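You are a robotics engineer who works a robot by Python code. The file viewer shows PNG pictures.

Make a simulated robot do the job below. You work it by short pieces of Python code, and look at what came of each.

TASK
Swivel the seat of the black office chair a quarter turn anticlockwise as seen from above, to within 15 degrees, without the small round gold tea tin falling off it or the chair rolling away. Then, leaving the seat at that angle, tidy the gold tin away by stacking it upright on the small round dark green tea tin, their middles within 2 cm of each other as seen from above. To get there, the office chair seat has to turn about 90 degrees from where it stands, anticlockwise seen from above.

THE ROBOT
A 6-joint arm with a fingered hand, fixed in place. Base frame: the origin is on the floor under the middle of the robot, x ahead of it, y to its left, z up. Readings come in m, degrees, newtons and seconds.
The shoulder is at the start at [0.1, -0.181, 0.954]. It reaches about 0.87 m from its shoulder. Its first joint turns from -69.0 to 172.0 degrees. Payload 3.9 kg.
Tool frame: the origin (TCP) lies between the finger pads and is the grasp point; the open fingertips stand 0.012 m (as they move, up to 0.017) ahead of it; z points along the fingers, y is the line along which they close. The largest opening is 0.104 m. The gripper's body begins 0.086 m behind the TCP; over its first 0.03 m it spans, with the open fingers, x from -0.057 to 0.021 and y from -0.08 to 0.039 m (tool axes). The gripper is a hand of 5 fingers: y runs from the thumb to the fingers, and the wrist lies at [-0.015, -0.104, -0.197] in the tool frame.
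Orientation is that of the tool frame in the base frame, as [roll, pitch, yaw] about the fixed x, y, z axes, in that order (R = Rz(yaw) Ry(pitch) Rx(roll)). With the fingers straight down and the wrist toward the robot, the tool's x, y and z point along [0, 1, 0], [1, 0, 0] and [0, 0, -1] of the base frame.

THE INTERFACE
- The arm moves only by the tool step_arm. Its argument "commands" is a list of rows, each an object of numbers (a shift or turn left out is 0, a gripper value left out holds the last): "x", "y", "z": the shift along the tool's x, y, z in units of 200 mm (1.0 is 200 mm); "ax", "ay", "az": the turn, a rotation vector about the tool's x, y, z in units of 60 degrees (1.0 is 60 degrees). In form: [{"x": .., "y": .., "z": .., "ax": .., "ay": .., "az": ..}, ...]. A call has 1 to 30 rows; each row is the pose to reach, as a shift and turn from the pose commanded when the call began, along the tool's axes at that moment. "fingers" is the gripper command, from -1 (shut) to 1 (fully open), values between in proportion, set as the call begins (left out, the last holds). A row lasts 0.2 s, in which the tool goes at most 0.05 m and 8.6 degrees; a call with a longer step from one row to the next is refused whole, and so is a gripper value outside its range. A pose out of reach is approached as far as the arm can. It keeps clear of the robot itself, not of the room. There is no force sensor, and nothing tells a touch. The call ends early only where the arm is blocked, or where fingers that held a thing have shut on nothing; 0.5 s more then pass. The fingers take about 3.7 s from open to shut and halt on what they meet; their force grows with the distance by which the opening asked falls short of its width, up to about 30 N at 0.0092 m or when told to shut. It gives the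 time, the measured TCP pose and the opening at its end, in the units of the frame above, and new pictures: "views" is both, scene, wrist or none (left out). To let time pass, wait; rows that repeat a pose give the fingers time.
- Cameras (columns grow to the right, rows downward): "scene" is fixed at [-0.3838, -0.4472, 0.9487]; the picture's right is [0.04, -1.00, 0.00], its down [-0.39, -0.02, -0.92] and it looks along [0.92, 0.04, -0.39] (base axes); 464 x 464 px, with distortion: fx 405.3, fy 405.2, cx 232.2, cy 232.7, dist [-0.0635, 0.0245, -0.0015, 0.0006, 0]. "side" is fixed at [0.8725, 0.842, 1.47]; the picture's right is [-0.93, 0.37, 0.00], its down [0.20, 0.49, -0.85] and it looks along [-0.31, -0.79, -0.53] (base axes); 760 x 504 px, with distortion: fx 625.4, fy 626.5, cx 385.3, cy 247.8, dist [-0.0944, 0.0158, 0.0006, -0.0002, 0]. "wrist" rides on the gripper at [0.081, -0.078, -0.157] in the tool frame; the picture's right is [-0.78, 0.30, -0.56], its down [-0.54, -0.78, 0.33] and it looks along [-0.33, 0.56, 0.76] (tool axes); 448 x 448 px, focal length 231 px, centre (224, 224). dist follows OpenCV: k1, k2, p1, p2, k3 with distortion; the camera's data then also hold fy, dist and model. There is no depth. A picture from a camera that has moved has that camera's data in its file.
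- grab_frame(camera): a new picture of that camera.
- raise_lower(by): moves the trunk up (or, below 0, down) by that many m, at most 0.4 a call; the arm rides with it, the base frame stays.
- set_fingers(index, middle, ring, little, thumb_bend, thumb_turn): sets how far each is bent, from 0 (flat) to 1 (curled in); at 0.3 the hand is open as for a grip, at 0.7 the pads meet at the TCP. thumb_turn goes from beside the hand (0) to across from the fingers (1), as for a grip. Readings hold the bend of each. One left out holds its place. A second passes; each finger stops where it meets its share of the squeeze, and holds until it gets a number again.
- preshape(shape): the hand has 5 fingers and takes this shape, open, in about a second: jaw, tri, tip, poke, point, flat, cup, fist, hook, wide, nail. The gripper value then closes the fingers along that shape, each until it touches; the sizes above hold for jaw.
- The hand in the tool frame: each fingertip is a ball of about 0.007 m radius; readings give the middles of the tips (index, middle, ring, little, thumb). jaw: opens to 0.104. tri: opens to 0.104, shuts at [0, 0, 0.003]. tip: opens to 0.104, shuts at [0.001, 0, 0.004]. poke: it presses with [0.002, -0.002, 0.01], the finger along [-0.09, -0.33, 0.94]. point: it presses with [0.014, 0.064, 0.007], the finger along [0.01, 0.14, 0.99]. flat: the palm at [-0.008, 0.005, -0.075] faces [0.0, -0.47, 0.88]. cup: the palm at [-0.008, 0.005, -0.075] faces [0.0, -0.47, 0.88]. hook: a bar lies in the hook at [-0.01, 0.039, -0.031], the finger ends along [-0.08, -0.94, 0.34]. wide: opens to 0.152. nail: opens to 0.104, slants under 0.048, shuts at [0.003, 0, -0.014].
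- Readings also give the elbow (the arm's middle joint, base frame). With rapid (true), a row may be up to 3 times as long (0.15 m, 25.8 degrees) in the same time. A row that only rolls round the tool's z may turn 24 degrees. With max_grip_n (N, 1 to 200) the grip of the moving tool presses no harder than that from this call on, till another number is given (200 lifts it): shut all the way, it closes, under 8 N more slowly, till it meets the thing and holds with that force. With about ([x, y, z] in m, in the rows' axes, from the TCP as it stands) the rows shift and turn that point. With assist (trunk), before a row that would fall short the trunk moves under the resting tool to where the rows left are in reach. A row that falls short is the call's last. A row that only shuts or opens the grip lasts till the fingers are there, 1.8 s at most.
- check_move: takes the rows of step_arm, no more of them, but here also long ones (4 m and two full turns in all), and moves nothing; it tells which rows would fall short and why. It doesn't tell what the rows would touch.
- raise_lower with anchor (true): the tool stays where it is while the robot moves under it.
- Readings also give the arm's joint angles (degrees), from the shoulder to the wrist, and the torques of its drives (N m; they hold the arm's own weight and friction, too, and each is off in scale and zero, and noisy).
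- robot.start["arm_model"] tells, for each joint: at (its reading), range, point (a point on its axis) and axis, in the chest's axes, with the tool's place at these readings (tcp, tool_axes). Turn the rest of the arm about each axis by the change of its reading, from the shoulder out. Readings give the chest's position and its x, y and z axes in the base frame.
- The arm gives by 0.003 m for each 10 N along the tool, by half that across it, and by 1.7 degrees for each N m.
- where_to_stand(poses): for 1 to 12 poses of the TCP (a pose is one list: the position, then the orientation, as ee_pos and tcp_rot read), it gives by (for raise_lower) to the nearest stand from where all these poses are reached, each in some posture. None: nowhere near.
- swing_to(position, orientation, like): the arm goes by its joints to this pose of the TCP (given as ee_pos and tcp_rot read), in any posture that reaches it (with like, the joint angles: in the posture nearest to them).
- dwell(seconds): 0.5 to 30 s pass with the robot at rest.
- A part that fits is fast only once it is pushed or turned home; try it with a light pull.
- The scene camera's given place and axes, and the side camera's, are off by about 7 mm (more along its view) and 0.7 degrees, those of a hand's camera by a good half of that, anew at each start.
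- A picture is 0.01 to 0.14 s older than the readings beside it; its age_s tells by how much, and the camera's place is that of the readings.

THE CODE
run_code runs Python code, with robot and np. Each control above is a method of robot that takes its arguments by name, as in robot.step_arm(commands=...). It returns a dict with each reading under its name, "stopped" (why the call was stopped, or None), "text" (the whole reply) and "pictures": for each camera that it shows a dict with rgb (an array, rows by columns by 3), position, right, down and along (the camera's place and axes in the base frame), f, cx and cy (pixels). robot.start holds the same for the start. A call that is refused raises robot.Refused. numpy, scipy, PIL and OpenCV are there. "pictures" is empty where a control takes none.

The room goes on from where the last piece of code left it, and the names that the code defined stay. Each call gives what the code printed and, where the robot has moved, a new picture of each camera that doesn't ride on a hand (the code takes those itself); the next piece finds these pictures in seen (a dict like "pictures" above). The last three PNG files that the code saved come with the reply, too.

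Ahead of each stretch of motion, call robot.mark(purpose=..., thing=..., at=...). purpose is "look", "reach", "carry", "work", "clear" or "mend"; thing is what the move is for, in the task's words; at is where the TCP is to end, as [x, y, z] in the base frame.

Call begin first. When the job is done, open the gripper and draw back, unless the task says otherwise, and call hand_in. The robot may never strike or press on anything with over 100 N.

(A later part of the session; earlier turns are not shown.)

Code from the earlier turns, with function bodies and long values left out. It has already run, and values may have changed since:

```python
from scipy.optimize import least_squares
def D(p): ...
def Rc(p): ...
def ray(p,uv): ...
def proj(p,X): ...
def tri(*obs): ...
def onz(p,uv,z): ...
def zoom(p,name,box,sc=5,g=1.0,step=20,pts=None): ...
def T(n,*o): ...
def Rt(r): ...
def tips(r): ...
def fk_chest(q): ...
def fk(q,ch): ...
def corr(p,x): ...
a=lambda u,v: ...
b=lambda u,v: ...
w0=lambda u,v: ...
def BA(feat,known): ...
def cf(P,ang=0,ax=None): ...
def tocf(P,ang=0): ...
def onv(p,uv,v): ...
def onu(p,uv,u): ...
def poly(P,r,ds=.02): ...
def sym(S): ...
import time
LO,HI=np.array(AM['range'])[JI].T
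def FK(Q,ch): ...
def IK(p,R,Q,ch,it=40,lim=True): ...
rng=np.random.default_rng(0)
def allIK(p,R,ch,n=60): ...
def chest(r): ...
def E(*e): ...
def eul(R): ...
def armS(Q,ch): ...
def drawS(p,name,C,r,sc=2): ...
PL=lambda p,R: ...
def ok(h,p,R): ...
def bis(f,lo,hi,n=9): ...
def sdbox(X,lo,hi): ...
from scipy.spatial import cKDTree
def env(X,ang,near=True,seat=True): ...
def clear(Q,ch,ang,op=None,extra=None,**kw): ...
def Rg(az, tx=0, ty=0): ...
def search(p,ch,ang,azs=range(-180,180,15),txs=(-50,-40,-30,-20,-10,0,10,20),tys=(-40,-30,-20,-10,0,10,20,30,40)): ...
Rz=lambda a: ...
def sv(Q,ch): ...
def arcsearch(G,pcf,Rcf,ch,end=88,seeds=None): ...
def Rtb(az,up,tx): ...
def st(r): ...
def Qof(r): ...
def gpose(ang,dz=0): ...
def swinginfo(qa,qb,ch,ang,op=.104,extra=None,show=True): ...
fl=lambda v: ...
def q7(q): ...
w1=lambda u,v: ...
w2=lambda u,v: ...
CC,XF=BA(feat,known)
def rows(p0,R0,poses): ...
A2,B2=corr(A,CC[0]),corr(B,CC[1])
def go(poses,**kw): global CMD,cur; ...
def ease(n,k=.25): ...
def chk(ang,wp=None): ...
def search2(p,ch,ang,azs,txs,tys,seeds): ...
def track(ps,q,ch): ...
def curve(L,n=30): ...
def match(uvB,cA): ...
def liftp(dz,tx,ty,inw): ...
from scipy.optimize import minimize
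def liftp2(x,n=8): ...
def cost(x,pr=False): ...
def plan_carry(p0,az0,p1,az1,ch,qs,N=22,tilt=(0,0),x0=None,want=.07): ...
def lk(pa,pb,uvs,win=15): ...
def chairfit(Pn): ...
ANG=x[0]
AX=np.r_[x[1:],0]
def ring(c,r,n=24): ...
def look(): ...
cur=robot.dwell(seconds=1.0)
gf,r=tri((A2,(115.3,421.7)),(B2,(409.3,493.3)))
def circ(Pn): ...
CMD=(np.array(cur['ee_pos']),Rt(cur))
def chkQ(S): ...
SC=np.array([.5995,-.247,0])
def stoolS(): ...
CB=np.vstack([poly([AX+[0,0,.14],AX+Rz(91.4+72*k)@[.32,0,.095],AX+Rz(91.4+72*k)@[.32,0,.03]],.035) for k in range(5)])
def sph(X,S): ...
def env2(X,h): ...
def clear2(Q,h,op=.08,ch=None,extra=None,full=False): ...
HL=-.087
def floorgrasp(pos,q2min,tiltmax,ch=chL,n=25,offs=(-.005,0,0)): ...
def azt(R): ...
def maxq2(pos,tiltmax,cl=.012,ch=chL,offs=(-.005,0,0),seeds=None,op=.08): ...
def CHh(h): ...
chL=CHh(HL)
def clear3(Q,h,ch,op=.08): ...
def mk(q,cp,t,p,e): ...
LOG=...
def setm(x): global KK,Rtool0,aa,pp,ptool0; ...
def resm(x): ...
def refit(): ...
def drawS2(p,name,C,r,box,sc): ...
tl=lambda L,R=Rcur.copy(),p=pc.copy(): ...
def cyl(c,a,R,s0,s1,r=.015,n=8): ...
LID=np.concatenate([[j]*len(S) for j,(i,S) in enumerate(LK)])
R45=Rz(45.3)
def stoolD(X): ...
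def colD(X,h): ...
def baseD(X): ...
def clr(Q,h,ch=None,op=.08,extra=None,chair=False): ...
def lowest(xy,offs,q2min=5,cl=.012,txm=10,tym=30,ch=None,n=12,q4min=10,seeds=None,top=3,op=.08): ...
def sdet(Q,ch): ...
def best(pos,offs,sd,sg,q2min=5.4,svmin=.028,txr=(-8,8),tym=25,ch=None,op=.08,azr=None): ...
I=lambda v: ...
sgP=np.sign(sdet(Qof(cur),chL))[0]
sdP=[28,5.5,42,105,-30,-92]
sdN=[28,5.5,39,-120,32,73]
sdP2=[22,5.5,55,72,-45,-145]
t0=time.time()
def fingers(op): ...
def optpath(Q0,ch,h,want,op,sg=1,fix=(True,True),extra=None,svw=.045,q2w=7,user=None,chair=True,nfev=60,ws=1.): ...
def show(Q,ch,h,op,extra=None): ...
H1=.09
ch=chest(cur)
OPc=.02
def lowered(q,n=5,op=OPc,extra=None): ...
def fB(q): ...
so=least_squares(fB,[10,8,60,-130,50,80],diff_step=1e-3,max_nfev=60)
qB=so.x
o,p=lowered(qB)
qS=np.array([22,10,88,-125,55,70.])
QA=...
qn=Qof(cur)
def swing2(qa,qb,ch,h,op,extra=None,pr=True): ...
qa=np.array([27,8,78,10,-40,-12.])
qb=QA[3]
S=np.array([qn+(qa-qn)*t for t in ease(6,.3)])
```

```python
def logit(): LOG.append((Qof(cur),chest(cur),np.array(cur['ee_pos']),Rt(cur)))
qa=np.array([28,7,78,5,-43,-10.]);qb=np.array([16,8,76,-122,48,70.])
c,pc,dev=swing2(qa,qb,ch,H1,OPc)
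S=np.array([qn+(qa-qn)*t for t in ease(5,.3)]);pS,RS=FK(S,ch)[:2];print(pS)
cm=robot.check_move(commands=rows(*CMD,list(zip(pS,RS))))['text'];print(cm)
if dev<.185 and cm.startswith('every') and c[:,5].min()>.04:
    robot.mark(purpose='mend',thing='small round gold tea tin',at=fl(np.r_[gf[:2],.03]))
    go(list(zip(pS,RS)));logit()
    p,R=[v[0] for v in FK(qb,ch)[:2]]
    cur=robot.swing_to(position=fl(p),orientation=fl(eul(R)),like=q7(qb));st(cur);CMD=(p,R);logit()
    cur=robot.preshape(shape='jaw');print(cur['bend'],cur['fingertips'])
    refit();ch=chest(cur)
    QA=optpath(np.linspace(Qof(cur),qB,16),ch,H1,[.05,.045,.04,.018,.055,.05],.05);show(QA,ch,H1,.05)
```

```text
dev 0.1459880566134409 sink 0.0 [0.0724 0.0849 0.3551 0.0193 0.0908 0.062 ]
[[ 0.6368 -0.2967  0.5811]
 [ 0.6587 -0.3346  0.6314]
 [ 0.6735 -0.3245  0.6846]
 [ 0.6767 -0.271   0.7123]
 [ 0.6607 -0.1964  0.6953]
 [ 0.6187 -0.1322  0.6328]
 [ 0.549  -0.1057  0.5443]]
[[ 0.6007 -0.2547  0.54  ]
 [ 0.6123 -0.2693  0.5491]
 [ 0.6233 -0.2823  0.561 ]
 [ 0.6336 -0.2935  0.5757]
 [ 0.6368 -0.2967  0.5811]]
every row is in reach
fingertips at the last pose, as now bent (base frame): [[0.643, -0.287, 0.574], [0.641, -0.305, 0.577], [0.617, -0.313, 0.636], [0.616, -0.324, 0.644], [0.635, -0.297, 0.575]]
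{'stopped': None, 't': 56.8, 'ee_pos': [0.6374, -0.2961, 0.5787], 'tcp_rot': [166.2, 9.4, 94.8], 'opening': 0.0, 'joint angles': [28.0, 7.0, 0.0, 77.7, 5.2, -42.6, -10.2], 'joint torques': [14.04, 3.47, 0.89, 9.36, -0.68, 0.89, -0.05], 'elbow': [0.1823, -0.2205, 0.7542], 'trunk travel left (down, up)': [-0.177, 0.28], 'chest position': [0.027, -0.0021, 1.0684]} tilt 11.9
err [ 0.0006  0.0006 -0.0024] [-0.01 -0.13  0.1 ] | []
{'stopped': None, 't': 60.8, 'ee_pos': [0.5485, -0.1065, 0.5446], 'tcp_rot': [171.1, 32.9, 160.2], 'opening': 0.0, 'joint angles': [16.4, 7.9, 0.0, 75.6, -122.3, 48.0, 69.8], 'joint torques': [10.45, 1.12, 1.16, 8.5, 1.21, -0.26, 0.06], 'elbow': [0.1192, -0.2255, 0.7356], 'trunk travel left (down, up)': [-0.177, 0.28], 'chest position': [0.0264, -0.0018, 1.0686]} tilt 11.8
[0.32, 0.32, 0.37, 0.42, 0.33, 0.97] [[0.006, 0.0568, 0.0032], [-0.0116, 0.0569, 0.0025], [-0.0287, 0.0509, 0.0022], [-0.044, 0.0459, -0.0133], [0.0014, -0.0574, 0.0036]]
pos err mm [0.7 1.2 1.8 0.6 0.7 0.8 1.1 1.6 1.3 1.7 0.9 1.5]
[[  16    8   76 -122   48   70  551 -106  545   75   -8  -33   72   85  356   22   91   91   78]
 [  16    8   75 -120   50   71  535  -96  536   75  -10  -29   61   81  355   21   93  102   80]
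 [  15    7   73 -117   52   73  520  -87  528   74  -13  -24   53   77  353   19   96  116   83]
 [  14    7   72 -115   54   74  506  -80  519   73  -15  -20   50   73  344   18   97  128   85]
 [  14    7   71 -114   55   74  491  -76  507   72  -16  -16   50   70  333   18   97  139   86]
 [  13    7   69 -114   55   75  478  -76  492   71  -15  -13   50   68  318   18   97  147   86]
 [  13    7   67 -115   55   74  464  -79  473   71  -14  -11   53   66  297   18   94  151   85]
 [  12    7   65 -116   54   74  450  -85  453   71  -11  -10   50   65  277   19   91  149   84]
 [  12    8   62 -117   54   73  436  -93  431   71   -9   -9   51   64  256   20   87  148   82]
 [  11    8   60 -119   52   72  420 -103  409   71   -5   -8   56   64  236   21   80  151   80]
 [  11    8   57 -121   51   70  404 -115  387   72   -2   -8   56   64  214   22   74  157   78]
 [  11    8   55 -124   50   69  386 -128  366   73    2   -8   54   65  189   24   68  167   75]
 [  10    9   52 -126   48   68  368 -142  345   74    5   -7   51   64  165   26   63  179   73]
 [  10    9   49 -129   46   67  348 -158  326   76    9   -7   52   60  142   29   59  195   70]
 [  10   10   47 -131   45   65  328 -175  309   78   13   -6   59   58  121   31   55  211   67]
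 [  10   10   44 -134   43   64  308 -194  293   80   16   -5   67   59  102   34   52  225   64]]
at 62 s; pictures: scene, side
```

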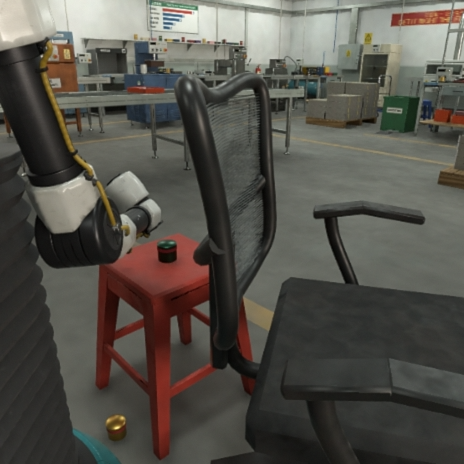

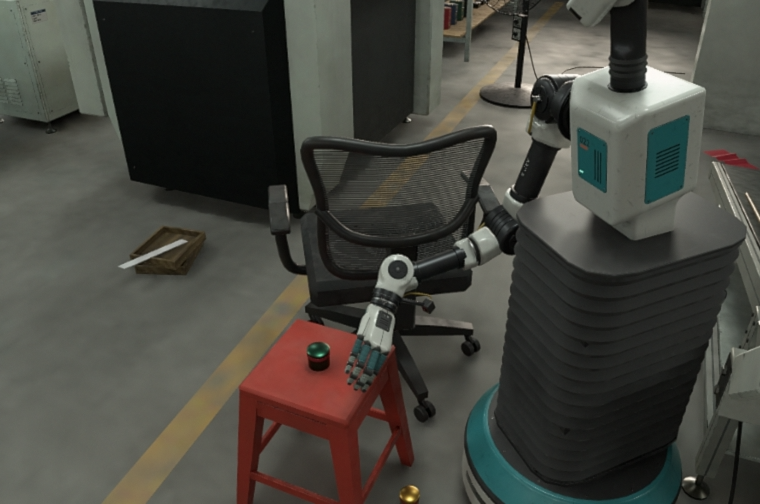

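```python
from scipy.interpolate import CubicSpline
def resamp(Q,n,k=.25): return CubicSpline(np.linspace(0,1,len(Q)),Q)(ease(n,k))
def posesQ(Q,ch):
    # poses of the model, shifted so that the model's present pose coincides with the commanded one
    pm,Rm=[v[0] for v in FK(Qof(cur),chest(cur))[:2]];p,R=FK(Q,ch)[:2]
    return list(zip(p+(CMD[0]-pm),R@(Rm.T@CMD[1])))
o,p=lowered(qB,op=.052);print(np.c_[o[0,:,:6],o[0,:,6:]*1000].round(0).astype(int))
print(clr(QA,H1,ch,.1)[0].min(0))
ps=posesQ(resamp(QA,18),ch);cm=robot.check_move(commands=rows(*CMD,ps))['text'];print(cm)
if cm.startswith('every'):
    robot.mark(purpose='mend',thing='small round gold tea tin',at=fl(ps[-1][0]))
    go(ps,fingers=0,views='wrist');logit();W14=cur['pictures']['wrist']
    zoom(corr(W14,CC[2]),'c.png',(0,0,448,448),2.4,.6,20,np.vstack([ring(gf,.027,12),ring((0,0,.17),.283,72)[-16:],ring((0,0,.17),.283,72)[:8]]))
    o,p=lowered(Qof(cur),op=.052);print(np.c_[o[0,:,:6],o[0,:,6:]*1000].round(0).astype(int))
```

```text
[[   9   10   44 -134   43   64   68   59  102   35   51  225   64    0]
 [   9   11   51 -135   44   67   63   52   79   35   51  223   70    0]
 [   9   12   57 -135   46   69   58   46   56   36   50  227   74    0]
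 [   9   12   65 -136   47   72   53   42   45   38   50  238   78    0]
 [  10   14   72 -136   48   74   47   39   39   38   57  256   81    0]]
[0.0373 0.0579 0.0929 0.0179]
every row is in reach
fingertips at the last pose, as now bent (base frame): [[0.31, -0.139, 0.272], [0.327, -0.142, 0.273], [0.343, -0.146, 0.278], [0.356, -0.148, 0.297], [0.295, -0.25, 0.307]]
{'stopped': None, 't': 66.1, 'ee_pos': [0.3055, -0.1923, 0.2918], 'tcp_rot': [-163.7, 4.7, 171.1], 'opening': 0.0525, 'joint angles': [10.0, 10.2, 0.0, 43.0, -133.4, 42.7, 63.4], 'joint torques': [6.16, 2.52, 1.12, 5.92, 0.88, 0.15, -0.02], 'elbow': [0.0816, -0.2411, 0.7338], 'trunk travel left (down, up)': [-0.177, 0.28], 'chest position': [0.0243, -0.0022, 1.069]} tilt 11.8
err [-0.0004  0.0016 -0.0004] [ 0.22  0.21 -0.09] | []
[[  10   10   43 -134   43   64   69   59   99   34   52  225   63    0]
 [   9   11   50 -134   44   66   64   52   77   35   51  223   69    0]
 [   9   11   57 -135   46   69   59   46   54   36   51  228   74    0]
 [   9   12   64 -136   47   71   54   42   44   37   51  239   78    0]
 [  10   13   71 -136   48   74   48   39   38   38   58  257   81    0]]
at 66 s; pictures: scene, side, c.png
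```

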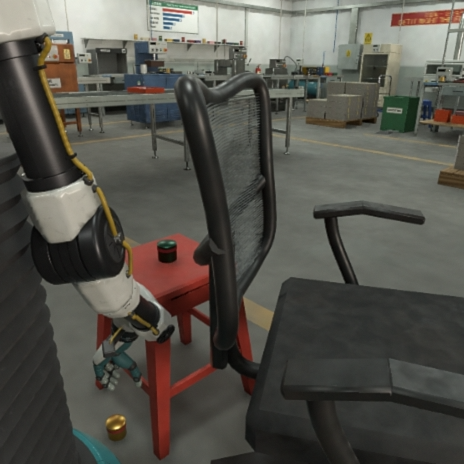

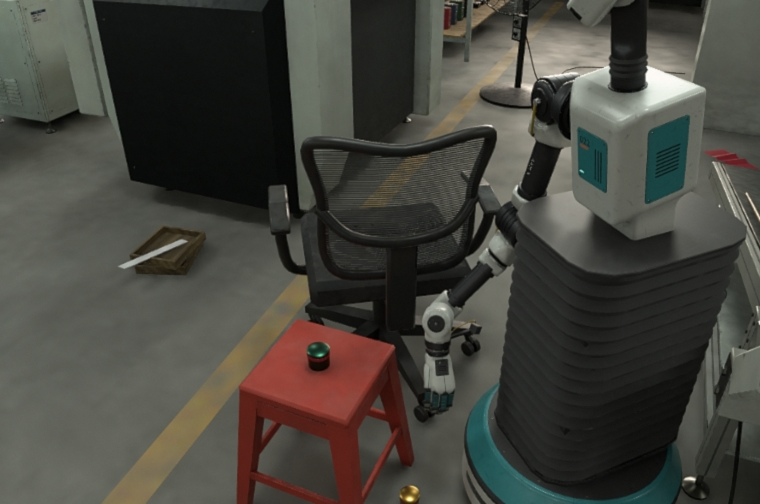

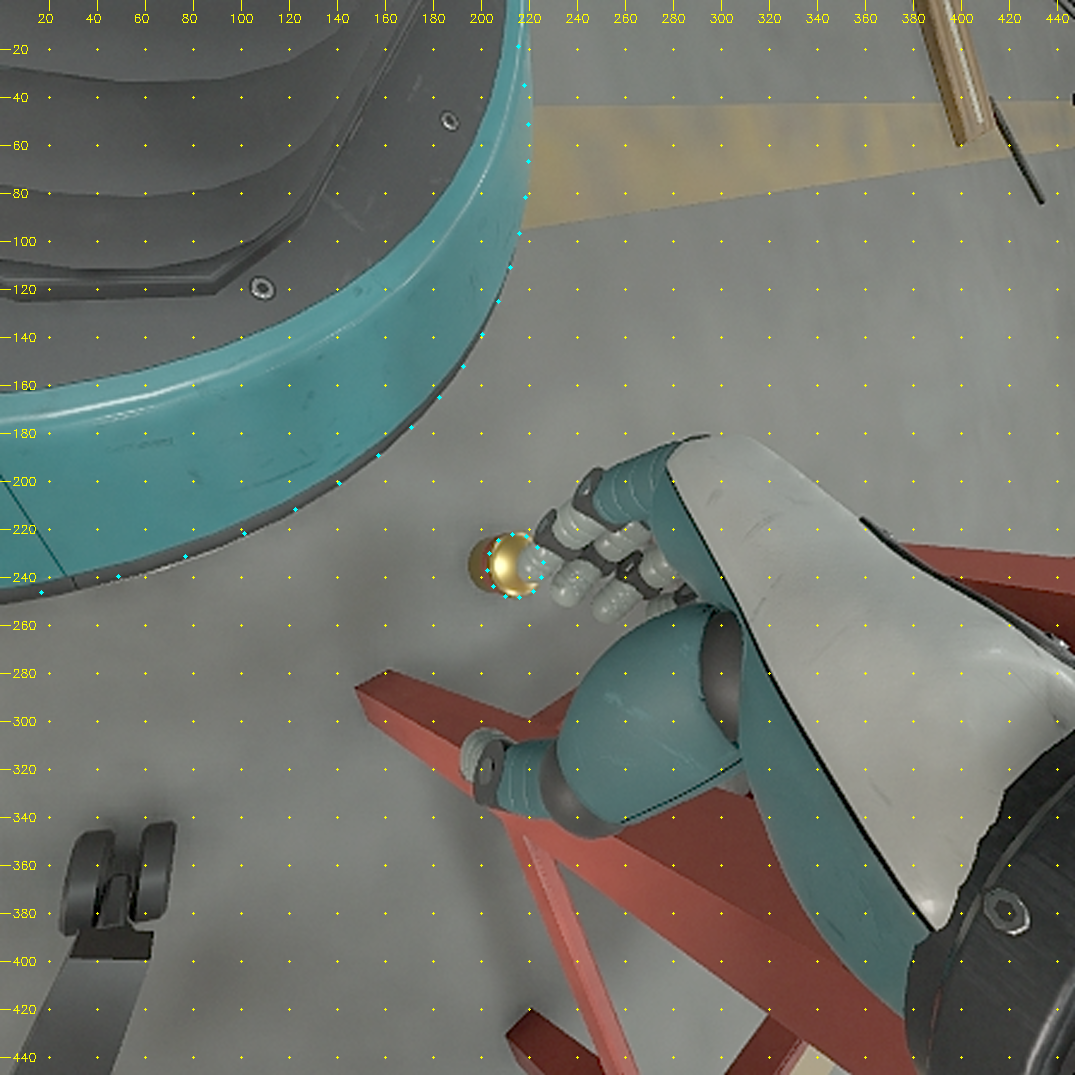

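```python
qBreal=Qof(cur);CMD_B=CMD
robot.mark(purpose='mend',thing='small round gold tea tin',at=fl(CMD[0]-[0,0,.177]))
cur=robot.raise_lower(by=-.177);st(cur);print(cur['text'].split('chest axes')[-1]);logit();refit()
CMD=(CMD[0]-[0,0,.177],CMD[1]);print(CMD[0],eul(CMD[1]))
c=robot.check_move(commands=[{'z':0}]);print(np.array(c['fingertips at the last pose, as now bent (base frame)'])-(CMD[0]+np.array(cur['fingertips'])@CMD[1].T))
ch=chL=chest(cur);print(chL[0],CHh(HL)[0])
W15=robot.grab_frame(camera='wrist')['pictures']['wrist'];A15=robot.grab_frame(camera='scene')['pictures']['scene'];B15=robot.grab_frame(camera='side')['pictures']['side']
def colring(h,z):
    xf=.232-.36*h;t=np.radians(np.linspace(0,90,7));a_=np.c_[xf-.075+.075*np.cos(t),.078+.075*np.sin(t),0*t+z];return np.vstack([a_,a_*[1,-1,1]])
def legpts():
    o=[]
    for z in np.linspace(0,.42,12):
        c=.169-(.169-.1125)*z/.43;hw=.0155+.0095*z/.43
        o+=[SC+R45@np.array([-(c+a_*hw),c+b_*hw,z]) for a_,b_ in((1,1),(1,-1),(-1,1))]
    return np.array(o)
ov=np.vstack([ring(gf,.027,12),colring(HL,.25),colring(HL,.667),legpts()])
Wc=corr(W15,CC[2]);zoom(Wc,'c.png',(0,0,448,448),2.4,.6,20,ov[(ov-Wc['position'])@Wc['along']>.02])
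zoom(corr(B15,CC[1]),'b.png',(350,230,620,504),4,.6,20,ov)
C,r_,_,_=armS(Qof(cur),ch);drawS2(corr(A15,CC[0]),'a.png',C[0],r_,(0,200,240,464),4)
```

```text
{'stopped': None, 't': 68.9, 'ee_pos': [0.3068, -0.1944, 0.117], 'tcp_rot': [-163.6, 5.1, 171.2], 'opening': 0.0525, 'joint angles': [10.3, 13.6, 0.0, 70.8, -135.9, 48.0, 74.0], 'joint torques': [1.22, 2.4, 0.65, 6.56, 1.11, -0.04, -0.06], 'elbow': [0.0552, -0.2612, 0.5289], 'trunk travel left (down, up)': [0.0, 0.457], 'chest position': [0.1091, -0.0019, 0.8591]} tilt 31.0
: [[0.8576, 0.0012, -0.5143], [0.0, 1.0, 0.0023], [0.5143, -0.002, 0.8576]]
pos err mm [0.8 1.3 1.9 0.8 0.8 0.8 1.1 1.6 1.3 1.6 0.9 1.2 1.1 1.7]
[ 0.3059 -0.1939  0.1152] [-163.5136    4.9365  171.205 ]
[[-0.0007  0.0007 -0.0005]
 [-0.0005 -0.0009 -0.0006]
 [-0.0001 -0.0003  0.0002]
 [-0.0003 -0.0006  0.0001]
 [-0.0004 -0.0001  0.0004]]
[ 0.1091 -0.0019  0.8591] [ 0.1118 -0.0026  0.8576]
at 69 s; pictures: scene, side, c.png, b.png, a.png
```

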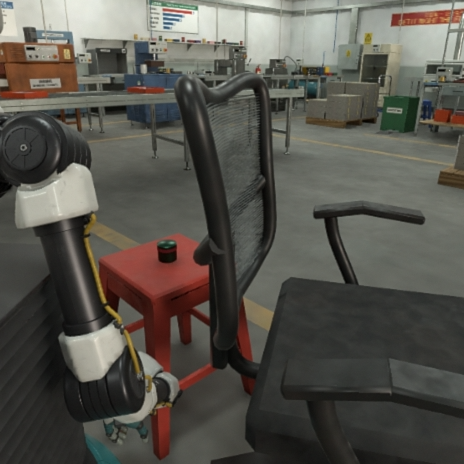

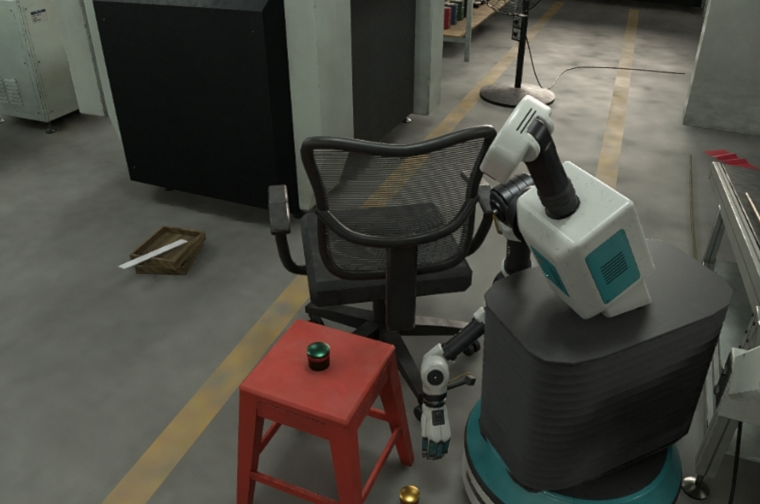

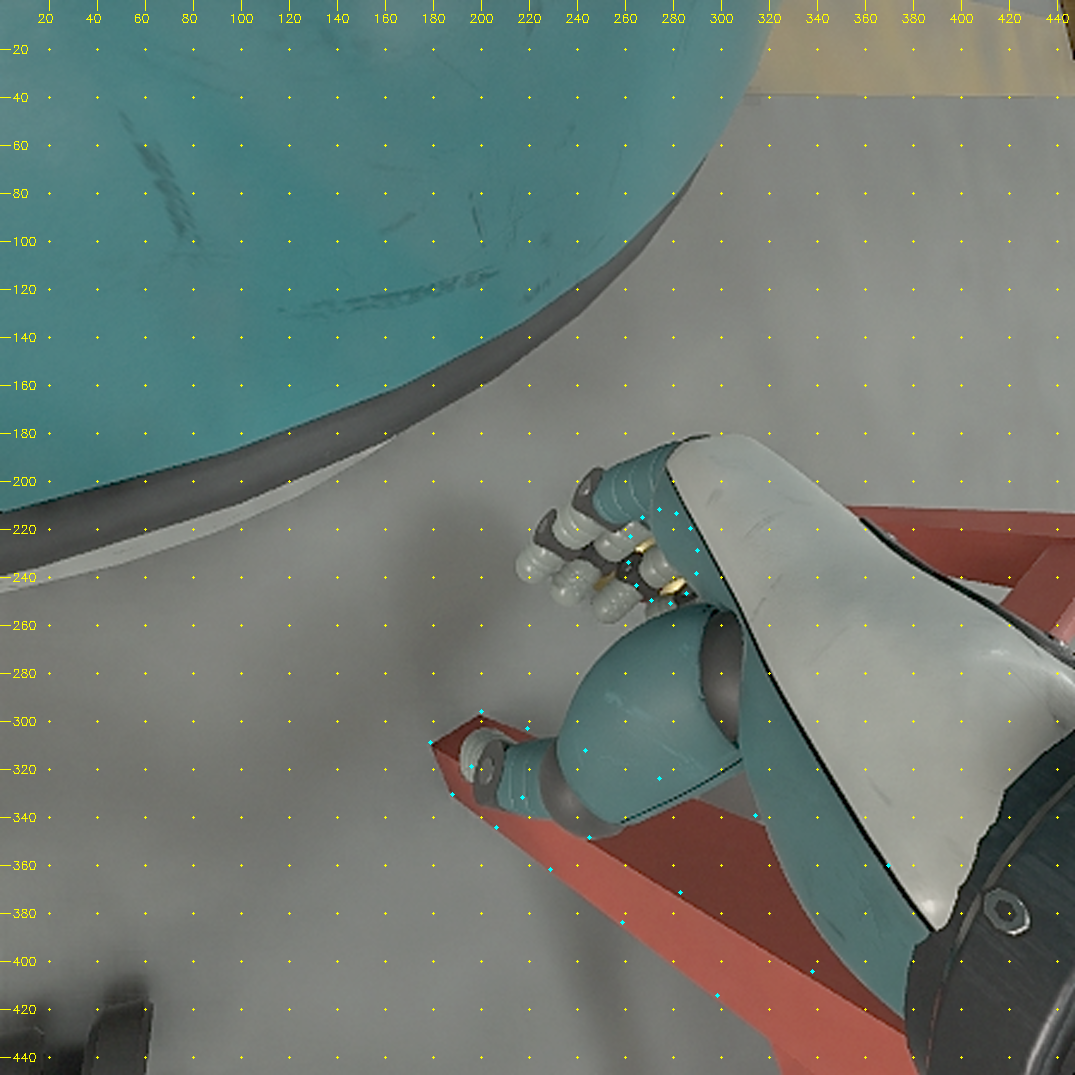

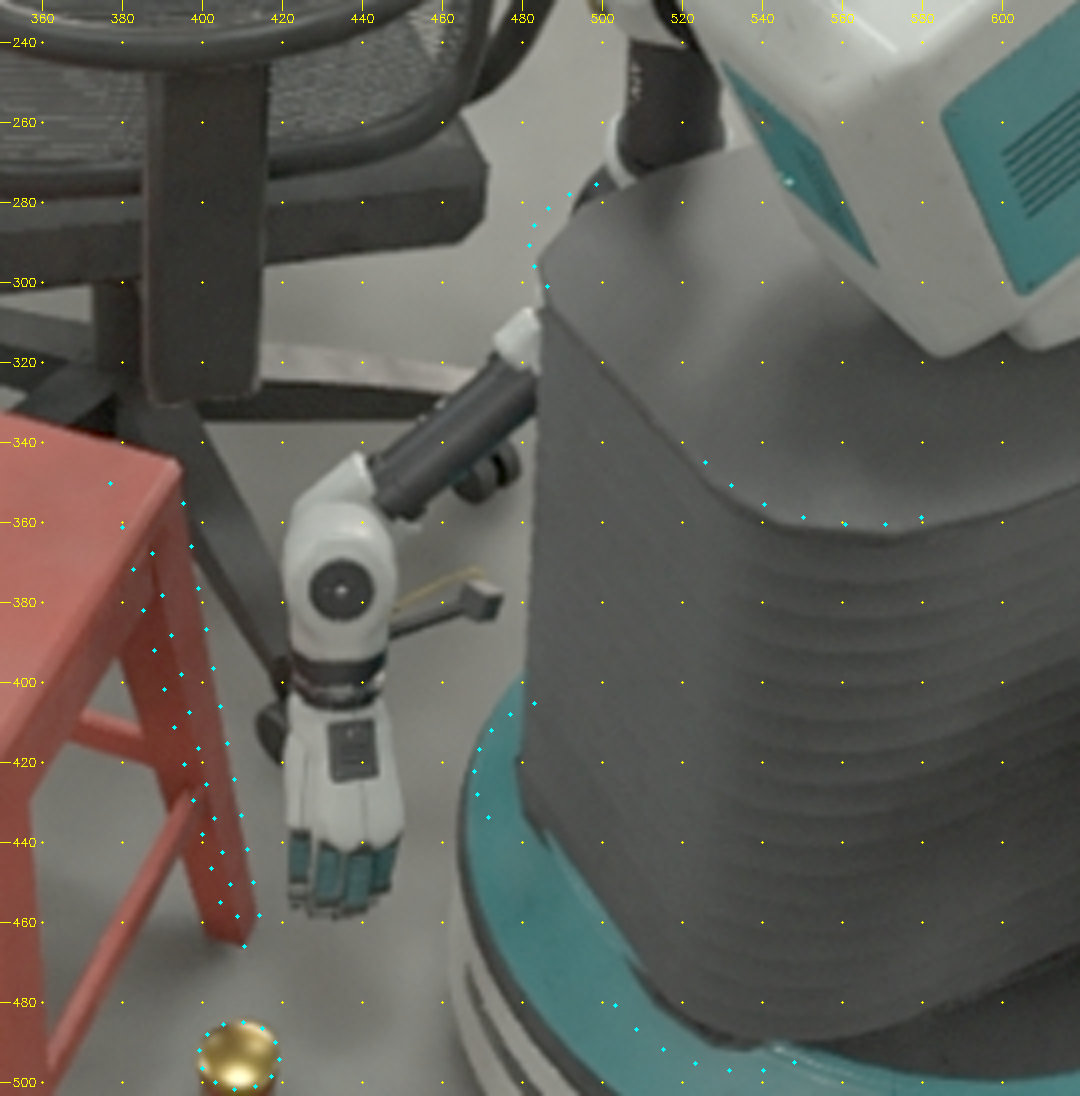

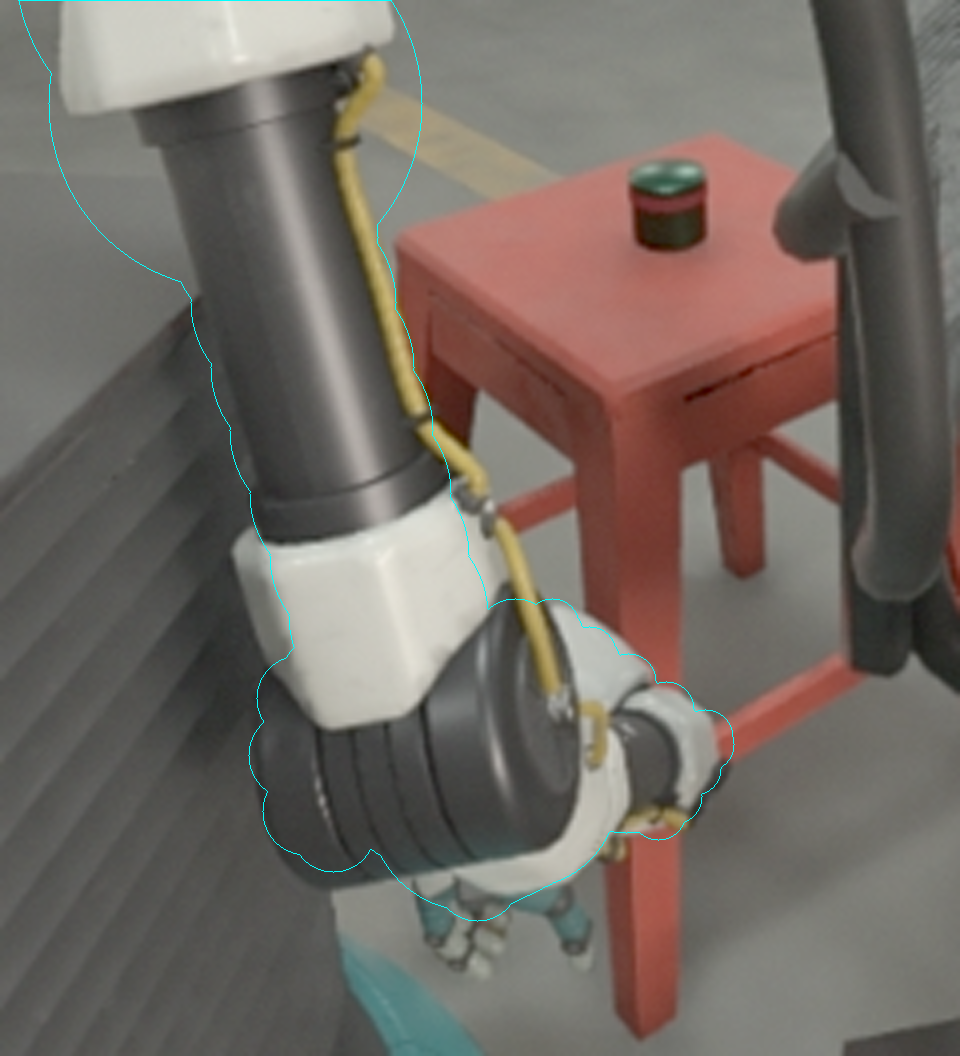

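```python
qn=Qof(cur);qLow=qn.copy();CMD_L=CMD
for q1 in(20,25,30,33,36,39,42,45):
    def f(m):
        a_=np.array([q1,12,65,-135,48,74.]);b_=a_.copy();b_[1]=-m
        return chkQ(np.vstack([np.linspace(qn,a_,14)[1:],np.linspace(a_,b_,14)[1:]])).startswith('every')
    m=bis(f,-12,4,7)
    print(q1,None if m is None else (-m,FK([q1,-m,85,24,-60,-28],ch)[2][0,2],clr(np.array([q1,-m,65,-135,48,74.]),HL,ch)[0][0,3]))
for q in([29,5.5,36,-134,23,89],[31,5.5,34,-135,28,123],[33,6,17,-93,35,56],[32,6,24,-120,42,21]):
    print(q,chkQ(np.linspace(qn,q,20)[1:]))
print([onz(B2,u,.667)[:2] for u in[(484,295),(485,304),(493,283),(508,276),(527,349),(542,360),(575,362)]],[onz(B2,u,.25)[:2] for u in[(479,422),(480,433),(513,478),(530,491)]])
```

```text
20 (7.875, array([ 0.1091, -0.2299,  0.512 ]), np.float64(0.019965005508179957))
25 (7.875, array([ 0.1376, -0.2299,  0.5104]), np.float64(0.019802201209691277))
30 (7.875, array([ 0.1661, -0.2299,  0.5113]), np.float64(0.019785416489706123))
33 (7.625, array([ 0.1832, -0.2285,  0.5128]), np.float64(0.01910154241402897))
36 (6.375, array([ 0.2002, -0.2214,  0.5145]), np.float64(0.013926493862849484))
39 (4.125, array([ 0.2173, -0.2085,  0.5168]), np.float64(0.002863060573772336))
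42 (-0.875, array([ 0.2342, -0.1796,  0.5202]), np.float64(-0.022622406483618462))
45 (-3.875, array([ 0.2506, -0.1624,  0.5261]), np.float64(-0.0309201226600197))
[29, 5.5, 36, -134, 23, 89] would fall short: row 14, 15, 16, 17, 18, 19 (row 14: the arm would meet the robot's body; short by 0.006 m and 2.0 degrees; no clear posture reaches the last pose from here; with assist the robot looks for a place from which the rows are in reach)
[31, 5.5, 34, -135, 28, 123] would fall short: row 14, 15, 16, 17, 18, 19 (row 14: the arm would meet the robot's body; short by 0.007 m and 4.0 degrees; no clear posture reaches the last pose from here; with assist the robot looks for a place from which the rows are in reach)
[33, 6, 17, -93, 35, 56] would fall short: row 15, 16, 17, 18, 19 (row 15: the arm would meet the robot's body; short by 0.007 m and 3.0 degrees; no clear posture reaches the last pose from here; with assist the robot looks for a place from which the rows are in reach)
[32, 6, 24, -120, 42, 21] would fall short: row 15, 16, 17, 18, 19 (row 15: the arm would meet the robot's body; short by 0.008 m and 2.0 degrees; no clear posture reaches the last pose from here; with assist the robot looks for a place from which the rows are in reach)
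[array([ 0.2569, -0.1   ]), array([ 0.2712, -0.0704]), array([ 0.2152, -0.1324]), array([ 0.1689, -0.1437]), array([0.2676, 0.089 ]), array([0.2583, 0.1274]), array([0.2027, 0.1568])] [array([ 0.227 , -0.1057]), array([ 0.2426, -0.0722]), array([0.2381, 0.0798]), array([0.2209, 0.1269])]
at 69 s; pictures: scene, side
```

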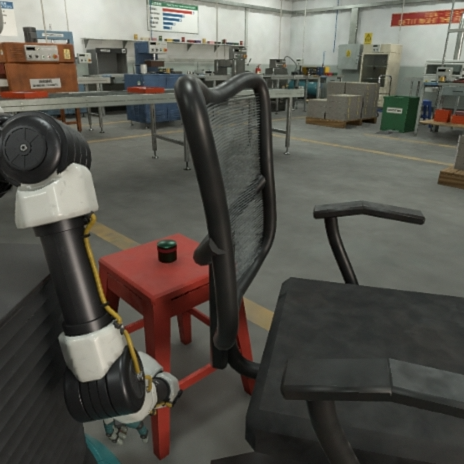

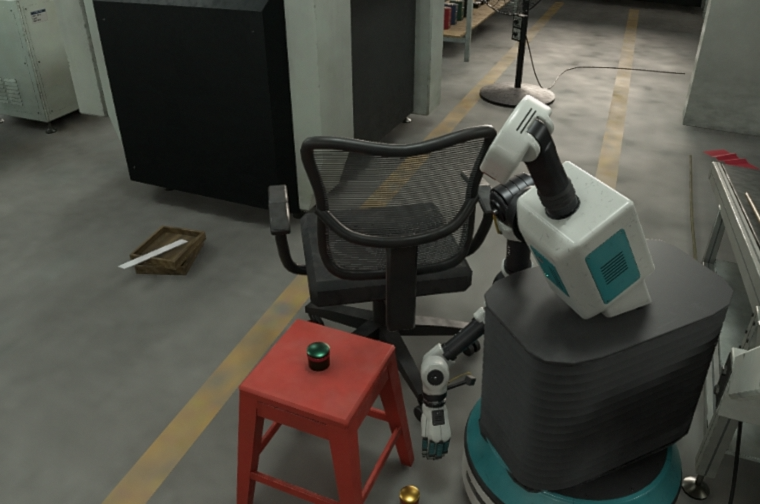

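```python
lim=[(0,7.9),(30,7.9),(33,7.65)]
for q1 in(35,36.5,38,39,40,41,42,44):
    def f(m):
        a_=np.array([q1,9,65,-135,48,74.]);b_=a_.copy();b_[1]=-m
        return chkQ(np.vstack([np.linspace(qn,a_,12)[1:],np.linspace(a_,b_,19)[1:]])).startswith('every')
    lim.append((q1,-bis(f,-9,4,7)))
lim=np.array(lim);print(lim.T)
q2lim=lambda q1:np.interp(q1-.4,lim[:,0],lim[:,1])+.25
def colD(X,h):
    top=.757+1.03*h;t=np.clip((X[...,2]-.25)/(top-.25),0,1);xf=.236-.37*h-.02*(1-t)
    x=X[...,0]-xf;y=np.abs(X[...,1]);V=np.array([(0,-.1),(0,.08),(-.011,.118),(-.064,.152),(-.5,.152)]);d=np.full(x.shape,9.);ins=np.ones(x.shape,bool)
    for a_,b_ in zip(V[:-1],V[1:]):
        e=b_-a_;s_=np.clip(((x-a_[0])*e[0]+(y-a_[1])*e[1])/(e@e),0,1);d=np.minimum(d,np.hypot(x-a_[0]-s_*e[0],y-a_[1]-s_*e[1]));ins&=(e[0]*(y-a_[1])-e[1]*(x-a_[0]))>0
    d2=np.where(ins,-d,d);dz=np.maximum(X[...,2]-top,.24-X[...,2])
    return np.hypot(np.maximum(d2,0),np.maximum(dz,0))+np.minimum(np.maximum(d2,dz),0)
def best(pos,offs,sd,sg=1,svmin=.015,txr=(-8,8),tym=25,op=.08,azr=None,bel=.003):
    ch=chL;offs=np.array(offs);cache={}
    def ev(x):
        key=x.tobytes()
        if key not in cache:
            Q=np.vstack([x,x+np.eye(7)*1e-3]);c,p,R=clr(Q[:,:6],HL,ch,op);g=(p+R@offs-pos)*100;s0,s1,sy=np.sin(np.radians([*txr,tym]))
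            V=np.c_[-Q[:,6]/10,g,c[:,:3]*100-Q[:,6:]/10,100*(c[:,3]-bel),Q[:,1]-q2lim(Q[:,0]),20*(s1+R[:,2,1]),20*(-s0-R[:,2,1]),20*(sy-R[:,2,0]),20*(sy+R[:,2,0]),100*(sg*sdet(Q[:,:6],ch)-svmin)]
            if azr is not None:
                az=np.degrees(np.arctan2(R[:,1,1],R[:,0,1]));V=np.c_[V,(az-azr[0])/10,(azr[1]-az)/10]
            cache[key]=(V[0],((V[1:]-V[0])/1e-3).T)
        return cache[key]
    sc=np.array([3,3,5,30,10,30.,10])
    so=minimize(lambda y:ev(y*sc)[0][0],np.r_[sd,0]/sc,jac=lambda y:ev(y*sc)[1][0]*sc,method='SLSQP',bounds=np.array([(-60,160),(-5,40),(4,140),(-160,160),(-110,110),(-168,168),(-60,60)])/sc[:,None],
      constraints=[dict(type='eq',fun=lambda y:ev(y*sc)[0][1:4],jac=lambda y:ev(y*sc)[1][1:4]*sc),dict(type='ineq',fun=lambda y:ev(y*sc)[0][4:],jac=lambda y:ev(y*sc)[1][4:]*sc)],options=dict(maxiter=60))
    x=so.x*sc;v=ev(x)[0]
    if np.abs(v[1:4]).max()<.1 and v[4:].min()>-.1: return np.r_[x[6],x[:6],azt(FK(x[:6],ch)[1][0]),clr(x[:6],HL,ch,op)[0][0]*1000,sv(x[:6],ch)*1000]
SD=([41,3,10,-120,30,20],[41,3,10,-120,30,80],[41,3,10,-140,25,140],[28,8.5,39,-120,32,73])
def bestN(*a,**k):
    r=[v for v in(best(*a,sd,**k) for sd in SD) if v is not None];u=[]
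    for v in sorted(r,key=lambda v:-v[0]):
        if all(np.abs(v-w).max()>5 for w in u):u.append(v)
    return u
def pr(n,u):
    print(n)
    for v in u[:2]:print('     ',I(v))
for oy in(0,.025,.045):
    for tx in(8,15):pr(('direct',oy,tx),bestN(np.r_[gf[:2],.031],(-.008,oy,.002),txr=(-tx,tx),op=(oy+.045,oy-.045)))
for nm,o_ in(('flat',(-.01,.1,-.018)),('wide',(-.01,.085,-.01)),('open',(-.01,.059,.003))):
    for an in(0,30):pr((nm,an),bestN(np.r_[gf[:2]+.04*np.array([np.cos(np.radians(an)),np.sin(np.radians(an))]),.028],o_,txr=(-10,45),tym=30,op=(o_[1],-.02)))
for xy in[(.38,-.113),(.36,-.113),(.365,-.135),(.345,-.125),(.34,-.15),(.32,-.15)]:pr(xy,bestN(np.r_[xy,.03],(-.008,0,.003)))
```

```text
[[ 0.     30.     33.     35.     36.5    38.     39.     40.     41.     42.     44.    ]
 [ 7.9     7.9     7.65    6.8672  6.1562  5.0391  4.125   3.0078  1.3828 -0.75   -1.0547]]
('direct', 0, 8)
('direct', 0, 15)
('direct', 0.025, 8)
('direct', 0.025, 15)
      [2, 42, 3, 16, -125, 28, 66, 65, 15, 0, 2, 49, 46, 3, 21]
('direct', 0.045, 8)
      [-10, 40, 4, 9, -84, 33, -8, 88, 8, -22, -10, 43, 36, 3, 15]
      [-10, 40, 4, 9, -86, 31, 68, 31, 8, 17, -10, 44, 50, 4, 15]
('direct', 0.045, 15)
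      [-9, 38, 5, 24, -128, 33, 72, 63, 15, 2, -9, 48, 52, 10, 33]
      [-9, 38, 6, 22, -123, 32, 87, 47, 15, 9, -9, 54, 61, 11, 31]
('flat', 0)
      [-3, 39, 5, 9, -89, 34, 97, 12, 19, 32, -3, 47, 47, 9, 15]
      [-10, 34, 8, 30, -132, 31, 101, 41, 19, 6, -10, 54, 60, 20, 38]
('flat', 30)
      [-6, 39, 5, 9, -94, 35, 98, 16, 19, 32, -6, 45, 48, 6, 15]
      [-9, 36, 7, 25, -128, 32, 92, 46, 18, 8, -9, 50, 57, 17, 34]
('wide', 0)
      [-10, 39, 4, 9, -88, 32, 101, 8, 19, 32, -10, 45, 50, 6, 15]
      [-12, 36, 7, 26, -128, 30, 97, 40, 18, 7, -12, 61, 65, 17, 33]
('wide', 30)
      [-8, 38, 6, 22, -124, 31, 92, 42, 16, 10, -8, 58, 63, 11, 29]
      [-9, 40, 4, 10, -95, 32, 96, 17, 17, 28, -9, 44, 53, 3, 15]
('open', 0)
      [-9, 39, 5, 23, -128, 29, 134, 9, 23, 20, -9, 60, 108, 7, 29]
      [-18, 40, 4, 14, -99, 27, 112, 5, 20, 27, -18, 48, 71, 3, 19]
('open', 30)
      [-5, 41, 4, 20, -125, 29, 115, 24, 20, 18, -5, 57, 103, 3, 25]
      [-6, 42, 4, 14, -111, 29, 113, 15, 20, 24, -6, 53, 85, 3, 19]
(0.38, -0.113)
(0.36, -0.113)
      [11, 42, 4, 10, -121, 39, 27, 98, 8, -4, 11, 49, 31, 3, 15]
      [11, 40, 4, 12, -119, 40, 12, 108, 8, -11, 11, 45, 34, 3, 19]
(0.365, -0.135)
      [4, 38, 5, 8, -99, 40, -12, 108, 8, -21, 4, 46, 39, 9, 15]
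      [-1, 39, 5, 14, -114, 38, 21, 96, 8, -8, -1, 51, 31, 9, 23]
(0.345, -0.125)
      [9, 38, 6, 8, -105, 43, -18, 119, 8, -23, 9, 48, 13, 11, 15]
      [9, 39, 5, 15, -125, 43, 23, 106, 8, -5, 9, 52, 28, 8, 25]
(0.34, -0.15)
      [28, 36, 7, 8, -93, 44, -9, 100, 3, -18, 28, 55, 28, 18, 15]
      [13, 37, 6, 8, -88, 39, 40, 56, 2, 8, 13, 36, 13, 14, 15]
(0.32, -0.15)
      [19, 36, 7, 8, -88, 39, 55, 45, 5, 17, 19, 27, 19, 17, 15]
      [6, 34, 8, 22, -126, 47, 19, 113, 8, -6, 6, 62, 6, 20, 36]
at 69 s; pictures: scene, side
```

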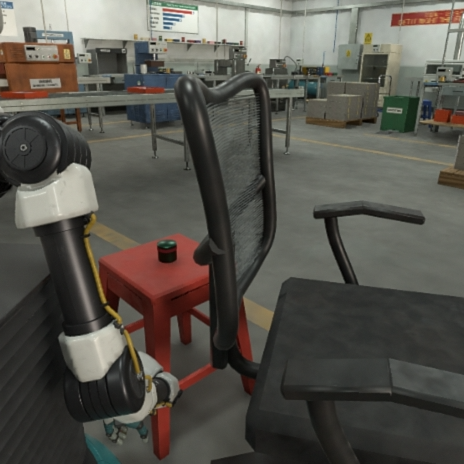

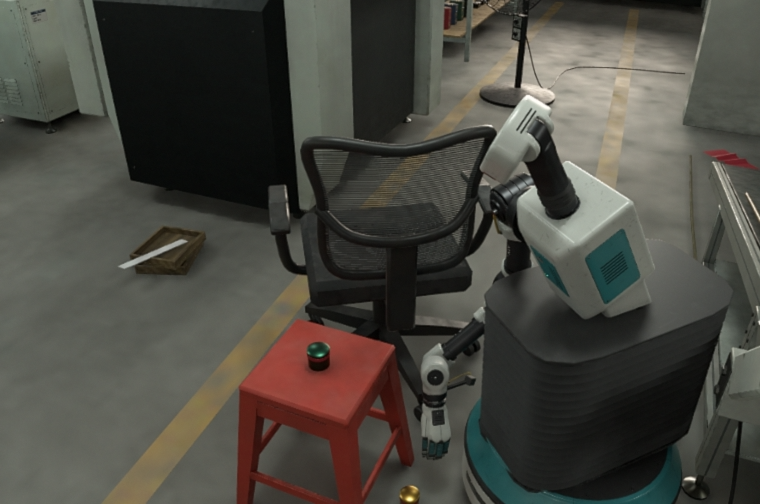

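```python
def bestG(pos,offs,n=14,sgs=(1,),**k):
    r=[]
    # seeds from random joint samples near the goal
    Q=np.c_[rng.uniform(22,46,60000),np.zeros(60000),rng.uniform(5,50,60000),rng.uniform(-160,160,60000),rng.uniform(-60,60,60000),rng.uniform(-168,168,60000)];Q[:,1]=np.maximum(q2lim(Q[:,0]),2.5)
    p,R=FK(Q,chL)[:2];d=np.linalg.norm(p+R@np.array(offs)-pos,axis=1)+.1*np.maximum(0,np.abs(R[:,2,0])-np.sin(np.radians(k.get('tym',25))));Q=Q[np.argsort(d)[:200]];seeds=[]
    for q in Q:
        if all(np.abs((q-w)/[8,9,20,50,30,60]).max()>1 for w in seeds):seeds.append(q)
    for q in seeds[:n]:
        v=best(pos,offs,q,sg=np.sign(sdet(q,chL)[0]),**k)
        if v is not None:r.append(np.r_[v,np.sign(sdet(v[1:7],chL)[0])])
    u=[]
    for v in sorted(r,key=lambda v:-v[0]):
        if all(np.abs(v-w).max()>12 for w in u):u.append(v)
    return u
def pr(n,u,k=3):
    print(n)
    for v in u[:k]:print('     ',I(v))
t0=time.time()
for z in(.036,):
  for nm,o_ in(('flat',(-.011,.104,-.019)),('wide',(-.011,.085,-.01))):
    for an in(0,30):pr((z,nm,an),bestG(np.r_[gf[:2]+.039*np.array([np.cos(np.radians(an)),np.sin(np.radians(an))]),z],o_,txr=(-30,60),tym=60,op=(o_[1],-.02),svmin=.012))
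for bel in(.002,-.012):
  for oy in(0,.025):
    pr(('direct',bel,oy),bestG(np.r_[gf[:2],.031],(-.008,oy,.002),txr=(-10,10),tym=30,op=(oy+.045,oy-.045),bel=bel,svmin=.008))
print(time.time()-t0)
```

```text
(0.036, 'flat', 0)
      [20, 40, 5, 13, 114, -33, -96, 1, 5, 32, 20, 21, 20, 9, 13, 1]
      [13, 33, 8, 26, 144, -38, 71, 87, 52, -87, 13, 60, 30, 21, 12, -1]
      [10, 31, 8, 36, 131, -33, 82, 93, 54, -84, 10, 65, 52, 22, 19, -1]
(0.036, 'flat', 30)
      [23, 44, 7, 4, 149, -45, 72, 88, 45, -78, 23, 49, 23, 19, 24, 1]
      [17, 40, 4, 14, 109, -37, -79, -3, 12, 43, 17, 36, 17, 3, 12, 1]
      [10, 55, -1, 15, -158, 48, -99, -107, 52, -15, 10, 90, 139, 3, 15, 1]
(0.036, 'wide', 0)
      [26, 44, 7, 4, 148, -41, 67, 92, 51, -76, 26, 50, 26, 18, 24, 1]
      [19, 40, 5, 13, 126, -39, -44, -32, 35, 66, 19, 43, 19, 7, 12, 1]
      [2, 39, 4, 7, -79, 35, 93, 8, 16, 35, 2, 42, 42, 5, 12, 1]
(0.036, 'wide', 30)
      [22, 44, 6, 4, 146, -37, 99, 84, 29, -60, 22, 43, 22, 16, 25, 1]
      [18, 44, 4, 7, 122, -31, -111, 3, 2, 26, 18, 18, 18, 10, 21, 1]
      [17, 44, 4, 6, 124, -40, -46, -30, 37, 65, 17, 37, 17, 10, 23, 1]
('direct', 0.002, 0)
      [22, 45, 3, 4, 160, -22, -133, -18, 2, 20, 22, 27, 22, 7, 21, 1]
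      [6, 54, -1, 4, 75, -28, -146, 74, 5, -11, 6, 52, 12, 2, 24, 1]
      [-3, 50, 1, 4, 99, -28, 166, 88, 10, -31, -3, 56, -3, 2, 26, 1]
('direct', 0.002, 0.025)
      [17, 39, 4, 16, 133, -28, -122, 1, -4, 20, 17, 29, 17, 6, 8, 1]
      [-8, 42, 3, 11, -108, 28, 44, 68, 10, -3, -8, 46, 37, 2, 16, 1]
      [-8, 43, 3, 4, -89, 31, -8, 93, 10, -21, -8, 42, 39, 2, 8, 1]
('direct', -0.012, 0)
      [22, 45, 3, 4, 160, -22, -133, -18, 2, 20, 22, 27, 22, 7, 21, 1]
      [14, 44, -1, 6, -94, 23, 19, 74, 10, -11, 15, 24, 14, -12, 8, 1]
      [6, 54, -1, 4, 75, -28, -147, 75, 5, -11, 6, 52, 12, 2, 24, 1]
('direct', -0.012, 0.025)
      [17, 45, 4, 4, 141, -28, -109, -17, 6, 30, 17, 34, 17, 12, 24, 1]
      [3, 41, 2, 4, -78, 31, -21, 92, 10, -26, 3, 29, 30, -7, 8, 1]
      [-5, 40, 3, 14, -108, 28, 47, 65, 10, -3, -5, 43, 33, -2, 19, 1]
27.65216040611267
at 69 s; pictures: none, as the robot has not moved
```

```python
UND=cf(poly([(.3,0,.35),(.22,0,.32),(.05,0,.34)],.02)[:,:3],ANG);LEV=cf(poly([(0,0,.34),(0,.28,.33)],.02)[:,:3],ANG);POST=poly([AX+[0,0,.1],AX+[0,0,.38]],.035)
LOW=np.vstack([CB,np.c_[UND,[.03]*len(UND)],np.c_[LEV,[.03]*len(LEV)],POST]);TL=cKDTree(LOW[:,:3])
def clrA(Q,h,ch=None,op=.05,extra=None):
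    ch=ch or CHh(h);C,r,pc,Rcur=armS(Q,ch);F=fingers(op)
    if extra is not None:F=np.vstack([F,extra])
    X=np.concatenate([C,F[:,:3]@Rcur.transpose(0,2,1)+pc[:,None]],1);r=np.r_[r,F[:,3]];L=np.r_[LID,[99]*len(F)]
    c=colD(X,h)-r;e=env(X,ANG);d,i=TL.query(X)
    return np.array([(stoolD(X)-r).min(1),c[:,L>3].min(1),(baseD(X)-r).min(1),(np.minimum(np.minimum(e['back'],e['seat']),e['near'])-r).min(1),(d-LOW[i,3]-r).min(1),(X[...,2]-r).min(1)]).T,pc,Rcur
def flipcost(x,h,pr=False):
    ch=chL if h==HL else CHh(h);Q=np.linspace(x[:6],x[6:],21);c,pc,R=clrA(Q,h,ch)
    d=pc[-1]-pc[0];t=np.clip((pc-pc[0])@d/(d@d),0,1);dev=np.linalg.norm(pc-pc[0]-t[:,None]*d,axis=1).max();sink=min(pc[0,2],pc[-1,2])-pc[:,2].min();sd=sdet(Q[[0,-1]],ch)
    if pr:print(h,I(x[:6]),I(x[6:]),I(c.min(0)*1000),'dev %.3f sink %.3f'%(dev,sink),sd,pc[0],pc[-1])
    return np.r_[(60*np.maximum(0,.05-c)).ravel(),100*max(0,dev-.17),200*max(0,sink-.035),200*max(0,.04-sd[0]),200*max(0,.035+sd[1]),np.maximum(0,9-Q[[0,-1],1]),.003*(x[:6]-qLow),.003*(x[6:]-[20,10,55,130,-35,-110])]
t0=time.time();FL={}
for h in(HL,0,.09):
    rs=[]
    for a3 in([10,18,70],[-15,20,85],[-25,16,60],[0,16,45],[-40,20,100]):
        so=least_squares(flipcost,np.r_[a3,-110,28,50,a3,80,-28,-70].astype(float),args=(h,),diff_step=1e-3,max_nfev=25,x_scale=[1,.5,1,4,2,4]*2);rs.append((so.cost,so.x))
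    rs.sort(key=lambda r:r[0]);FL[h]=rs
    for r in rs[:3]:print(round(r[0],2),end=' ');flipcost(r[1],h,True)
    print(time.time()-t0)
```

```text
0.03 -0.087 [-29, 22, 49, -129, 29, 78] [-26, 17, 52, 91, -32, -107] [407, 90, 50, 114, 118, 109] dev 0.162 sink 0.012 [ 0.0451 -0.035 ] [-0.2849 -0.3535  0.1806] [-0.2886 -0.2793  0.1534]
0.07 -0.087 [-6, 25, 50, -99, 25, 72] [-19, 11, 45, 41, -19, -61] [219, 80, 50, 50, 50, 51] dev 0.091 sink 0.000 [ 0.04   -0.0351] [ 0.0774 -0.3726  0.0781] [-0.2849 -0.3352  0.1252]
0.12 -0.087 [-21, 23, 91, -71, 21, -4] [-25, 21, 93, 45, -13, -52] [74, 64, 49, 50, 50, 130] dev 0.083 sink 0.000 [ 0.0435 -0.035 ] [ 0.2597 -0.2711  0.2295] [ 0.1027 -0.3441  0.15  ]
5.141937017440796
0.04 0 [-42, 22, 63, -115, 27, 61] [-33, 15, 56, 86, -28, -101] [433, 70, 50, 107, 178, 197] dev 0.146 sink 0.000 [ 0.0429 -0.035 ] [-0.2164 -0.321   0.2735] [-0.2646 -0.2688  0.2312]
0.06 0 [-16, 17, 64, -78, 21, 46] [-5, 14, 55, 46, -17, -83] [118, 78, 50, 50, 50, 116] dev 0.101 sink 0.000 [ 0.04  -0.035] [ 0.1818 -0.2857  0.2232] [ 0.1146 -0.3629  0.1421]
0.06 0 [-50, 29, 90, -115, 28, 65] [-33, 21, 104, 77, -21, -83] [172, 50, 50, 54, 96, 279] dev 0.134 sink 0.006 [ 0.0435 -0.0351] [-0.0816 -0.278   0.3238] [ 0.1518 -0.238   0.2992]
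11.524640321731567
0.06 0.09 [-25, 16, 65, -94, 24, 51] [-28, 15, 60, 60, -20, -84] [184, 50, 50, 50, 107, 242] dev 0.126 sink 0.000 [ 0.04  -0.035] [ 0.1241 -0.2594  0.3205] [-0.0853 -0.3315  0.2684]
0.07 0.09 [-29, 22, 92, -126, 26, 54] [-51, 16, 100, 67, -18, -88] [119, 50, 116, 50, 128, 366] dev 0.112 sink 0.002 [ 0.0409 -0.035 ] [ 0.2218 -0.2447  0.4211] [-0.0289 -0.2537  0.3866]
0.11 0.09 [-11, 14, 29, -42, 73, 28] [-9, 12, 47, 38, -17, -108] [165, 50, 67, 50, 62, 208] dev 0.099 sink 0.000 [ 0.0419 -0.035 ] [ 0.1482 -0.2125  0.3616] [ 0.0884 -0.3816  0.2384]
17.637624979019165
at 69 s; pictures: none, as the robot has not moved
```

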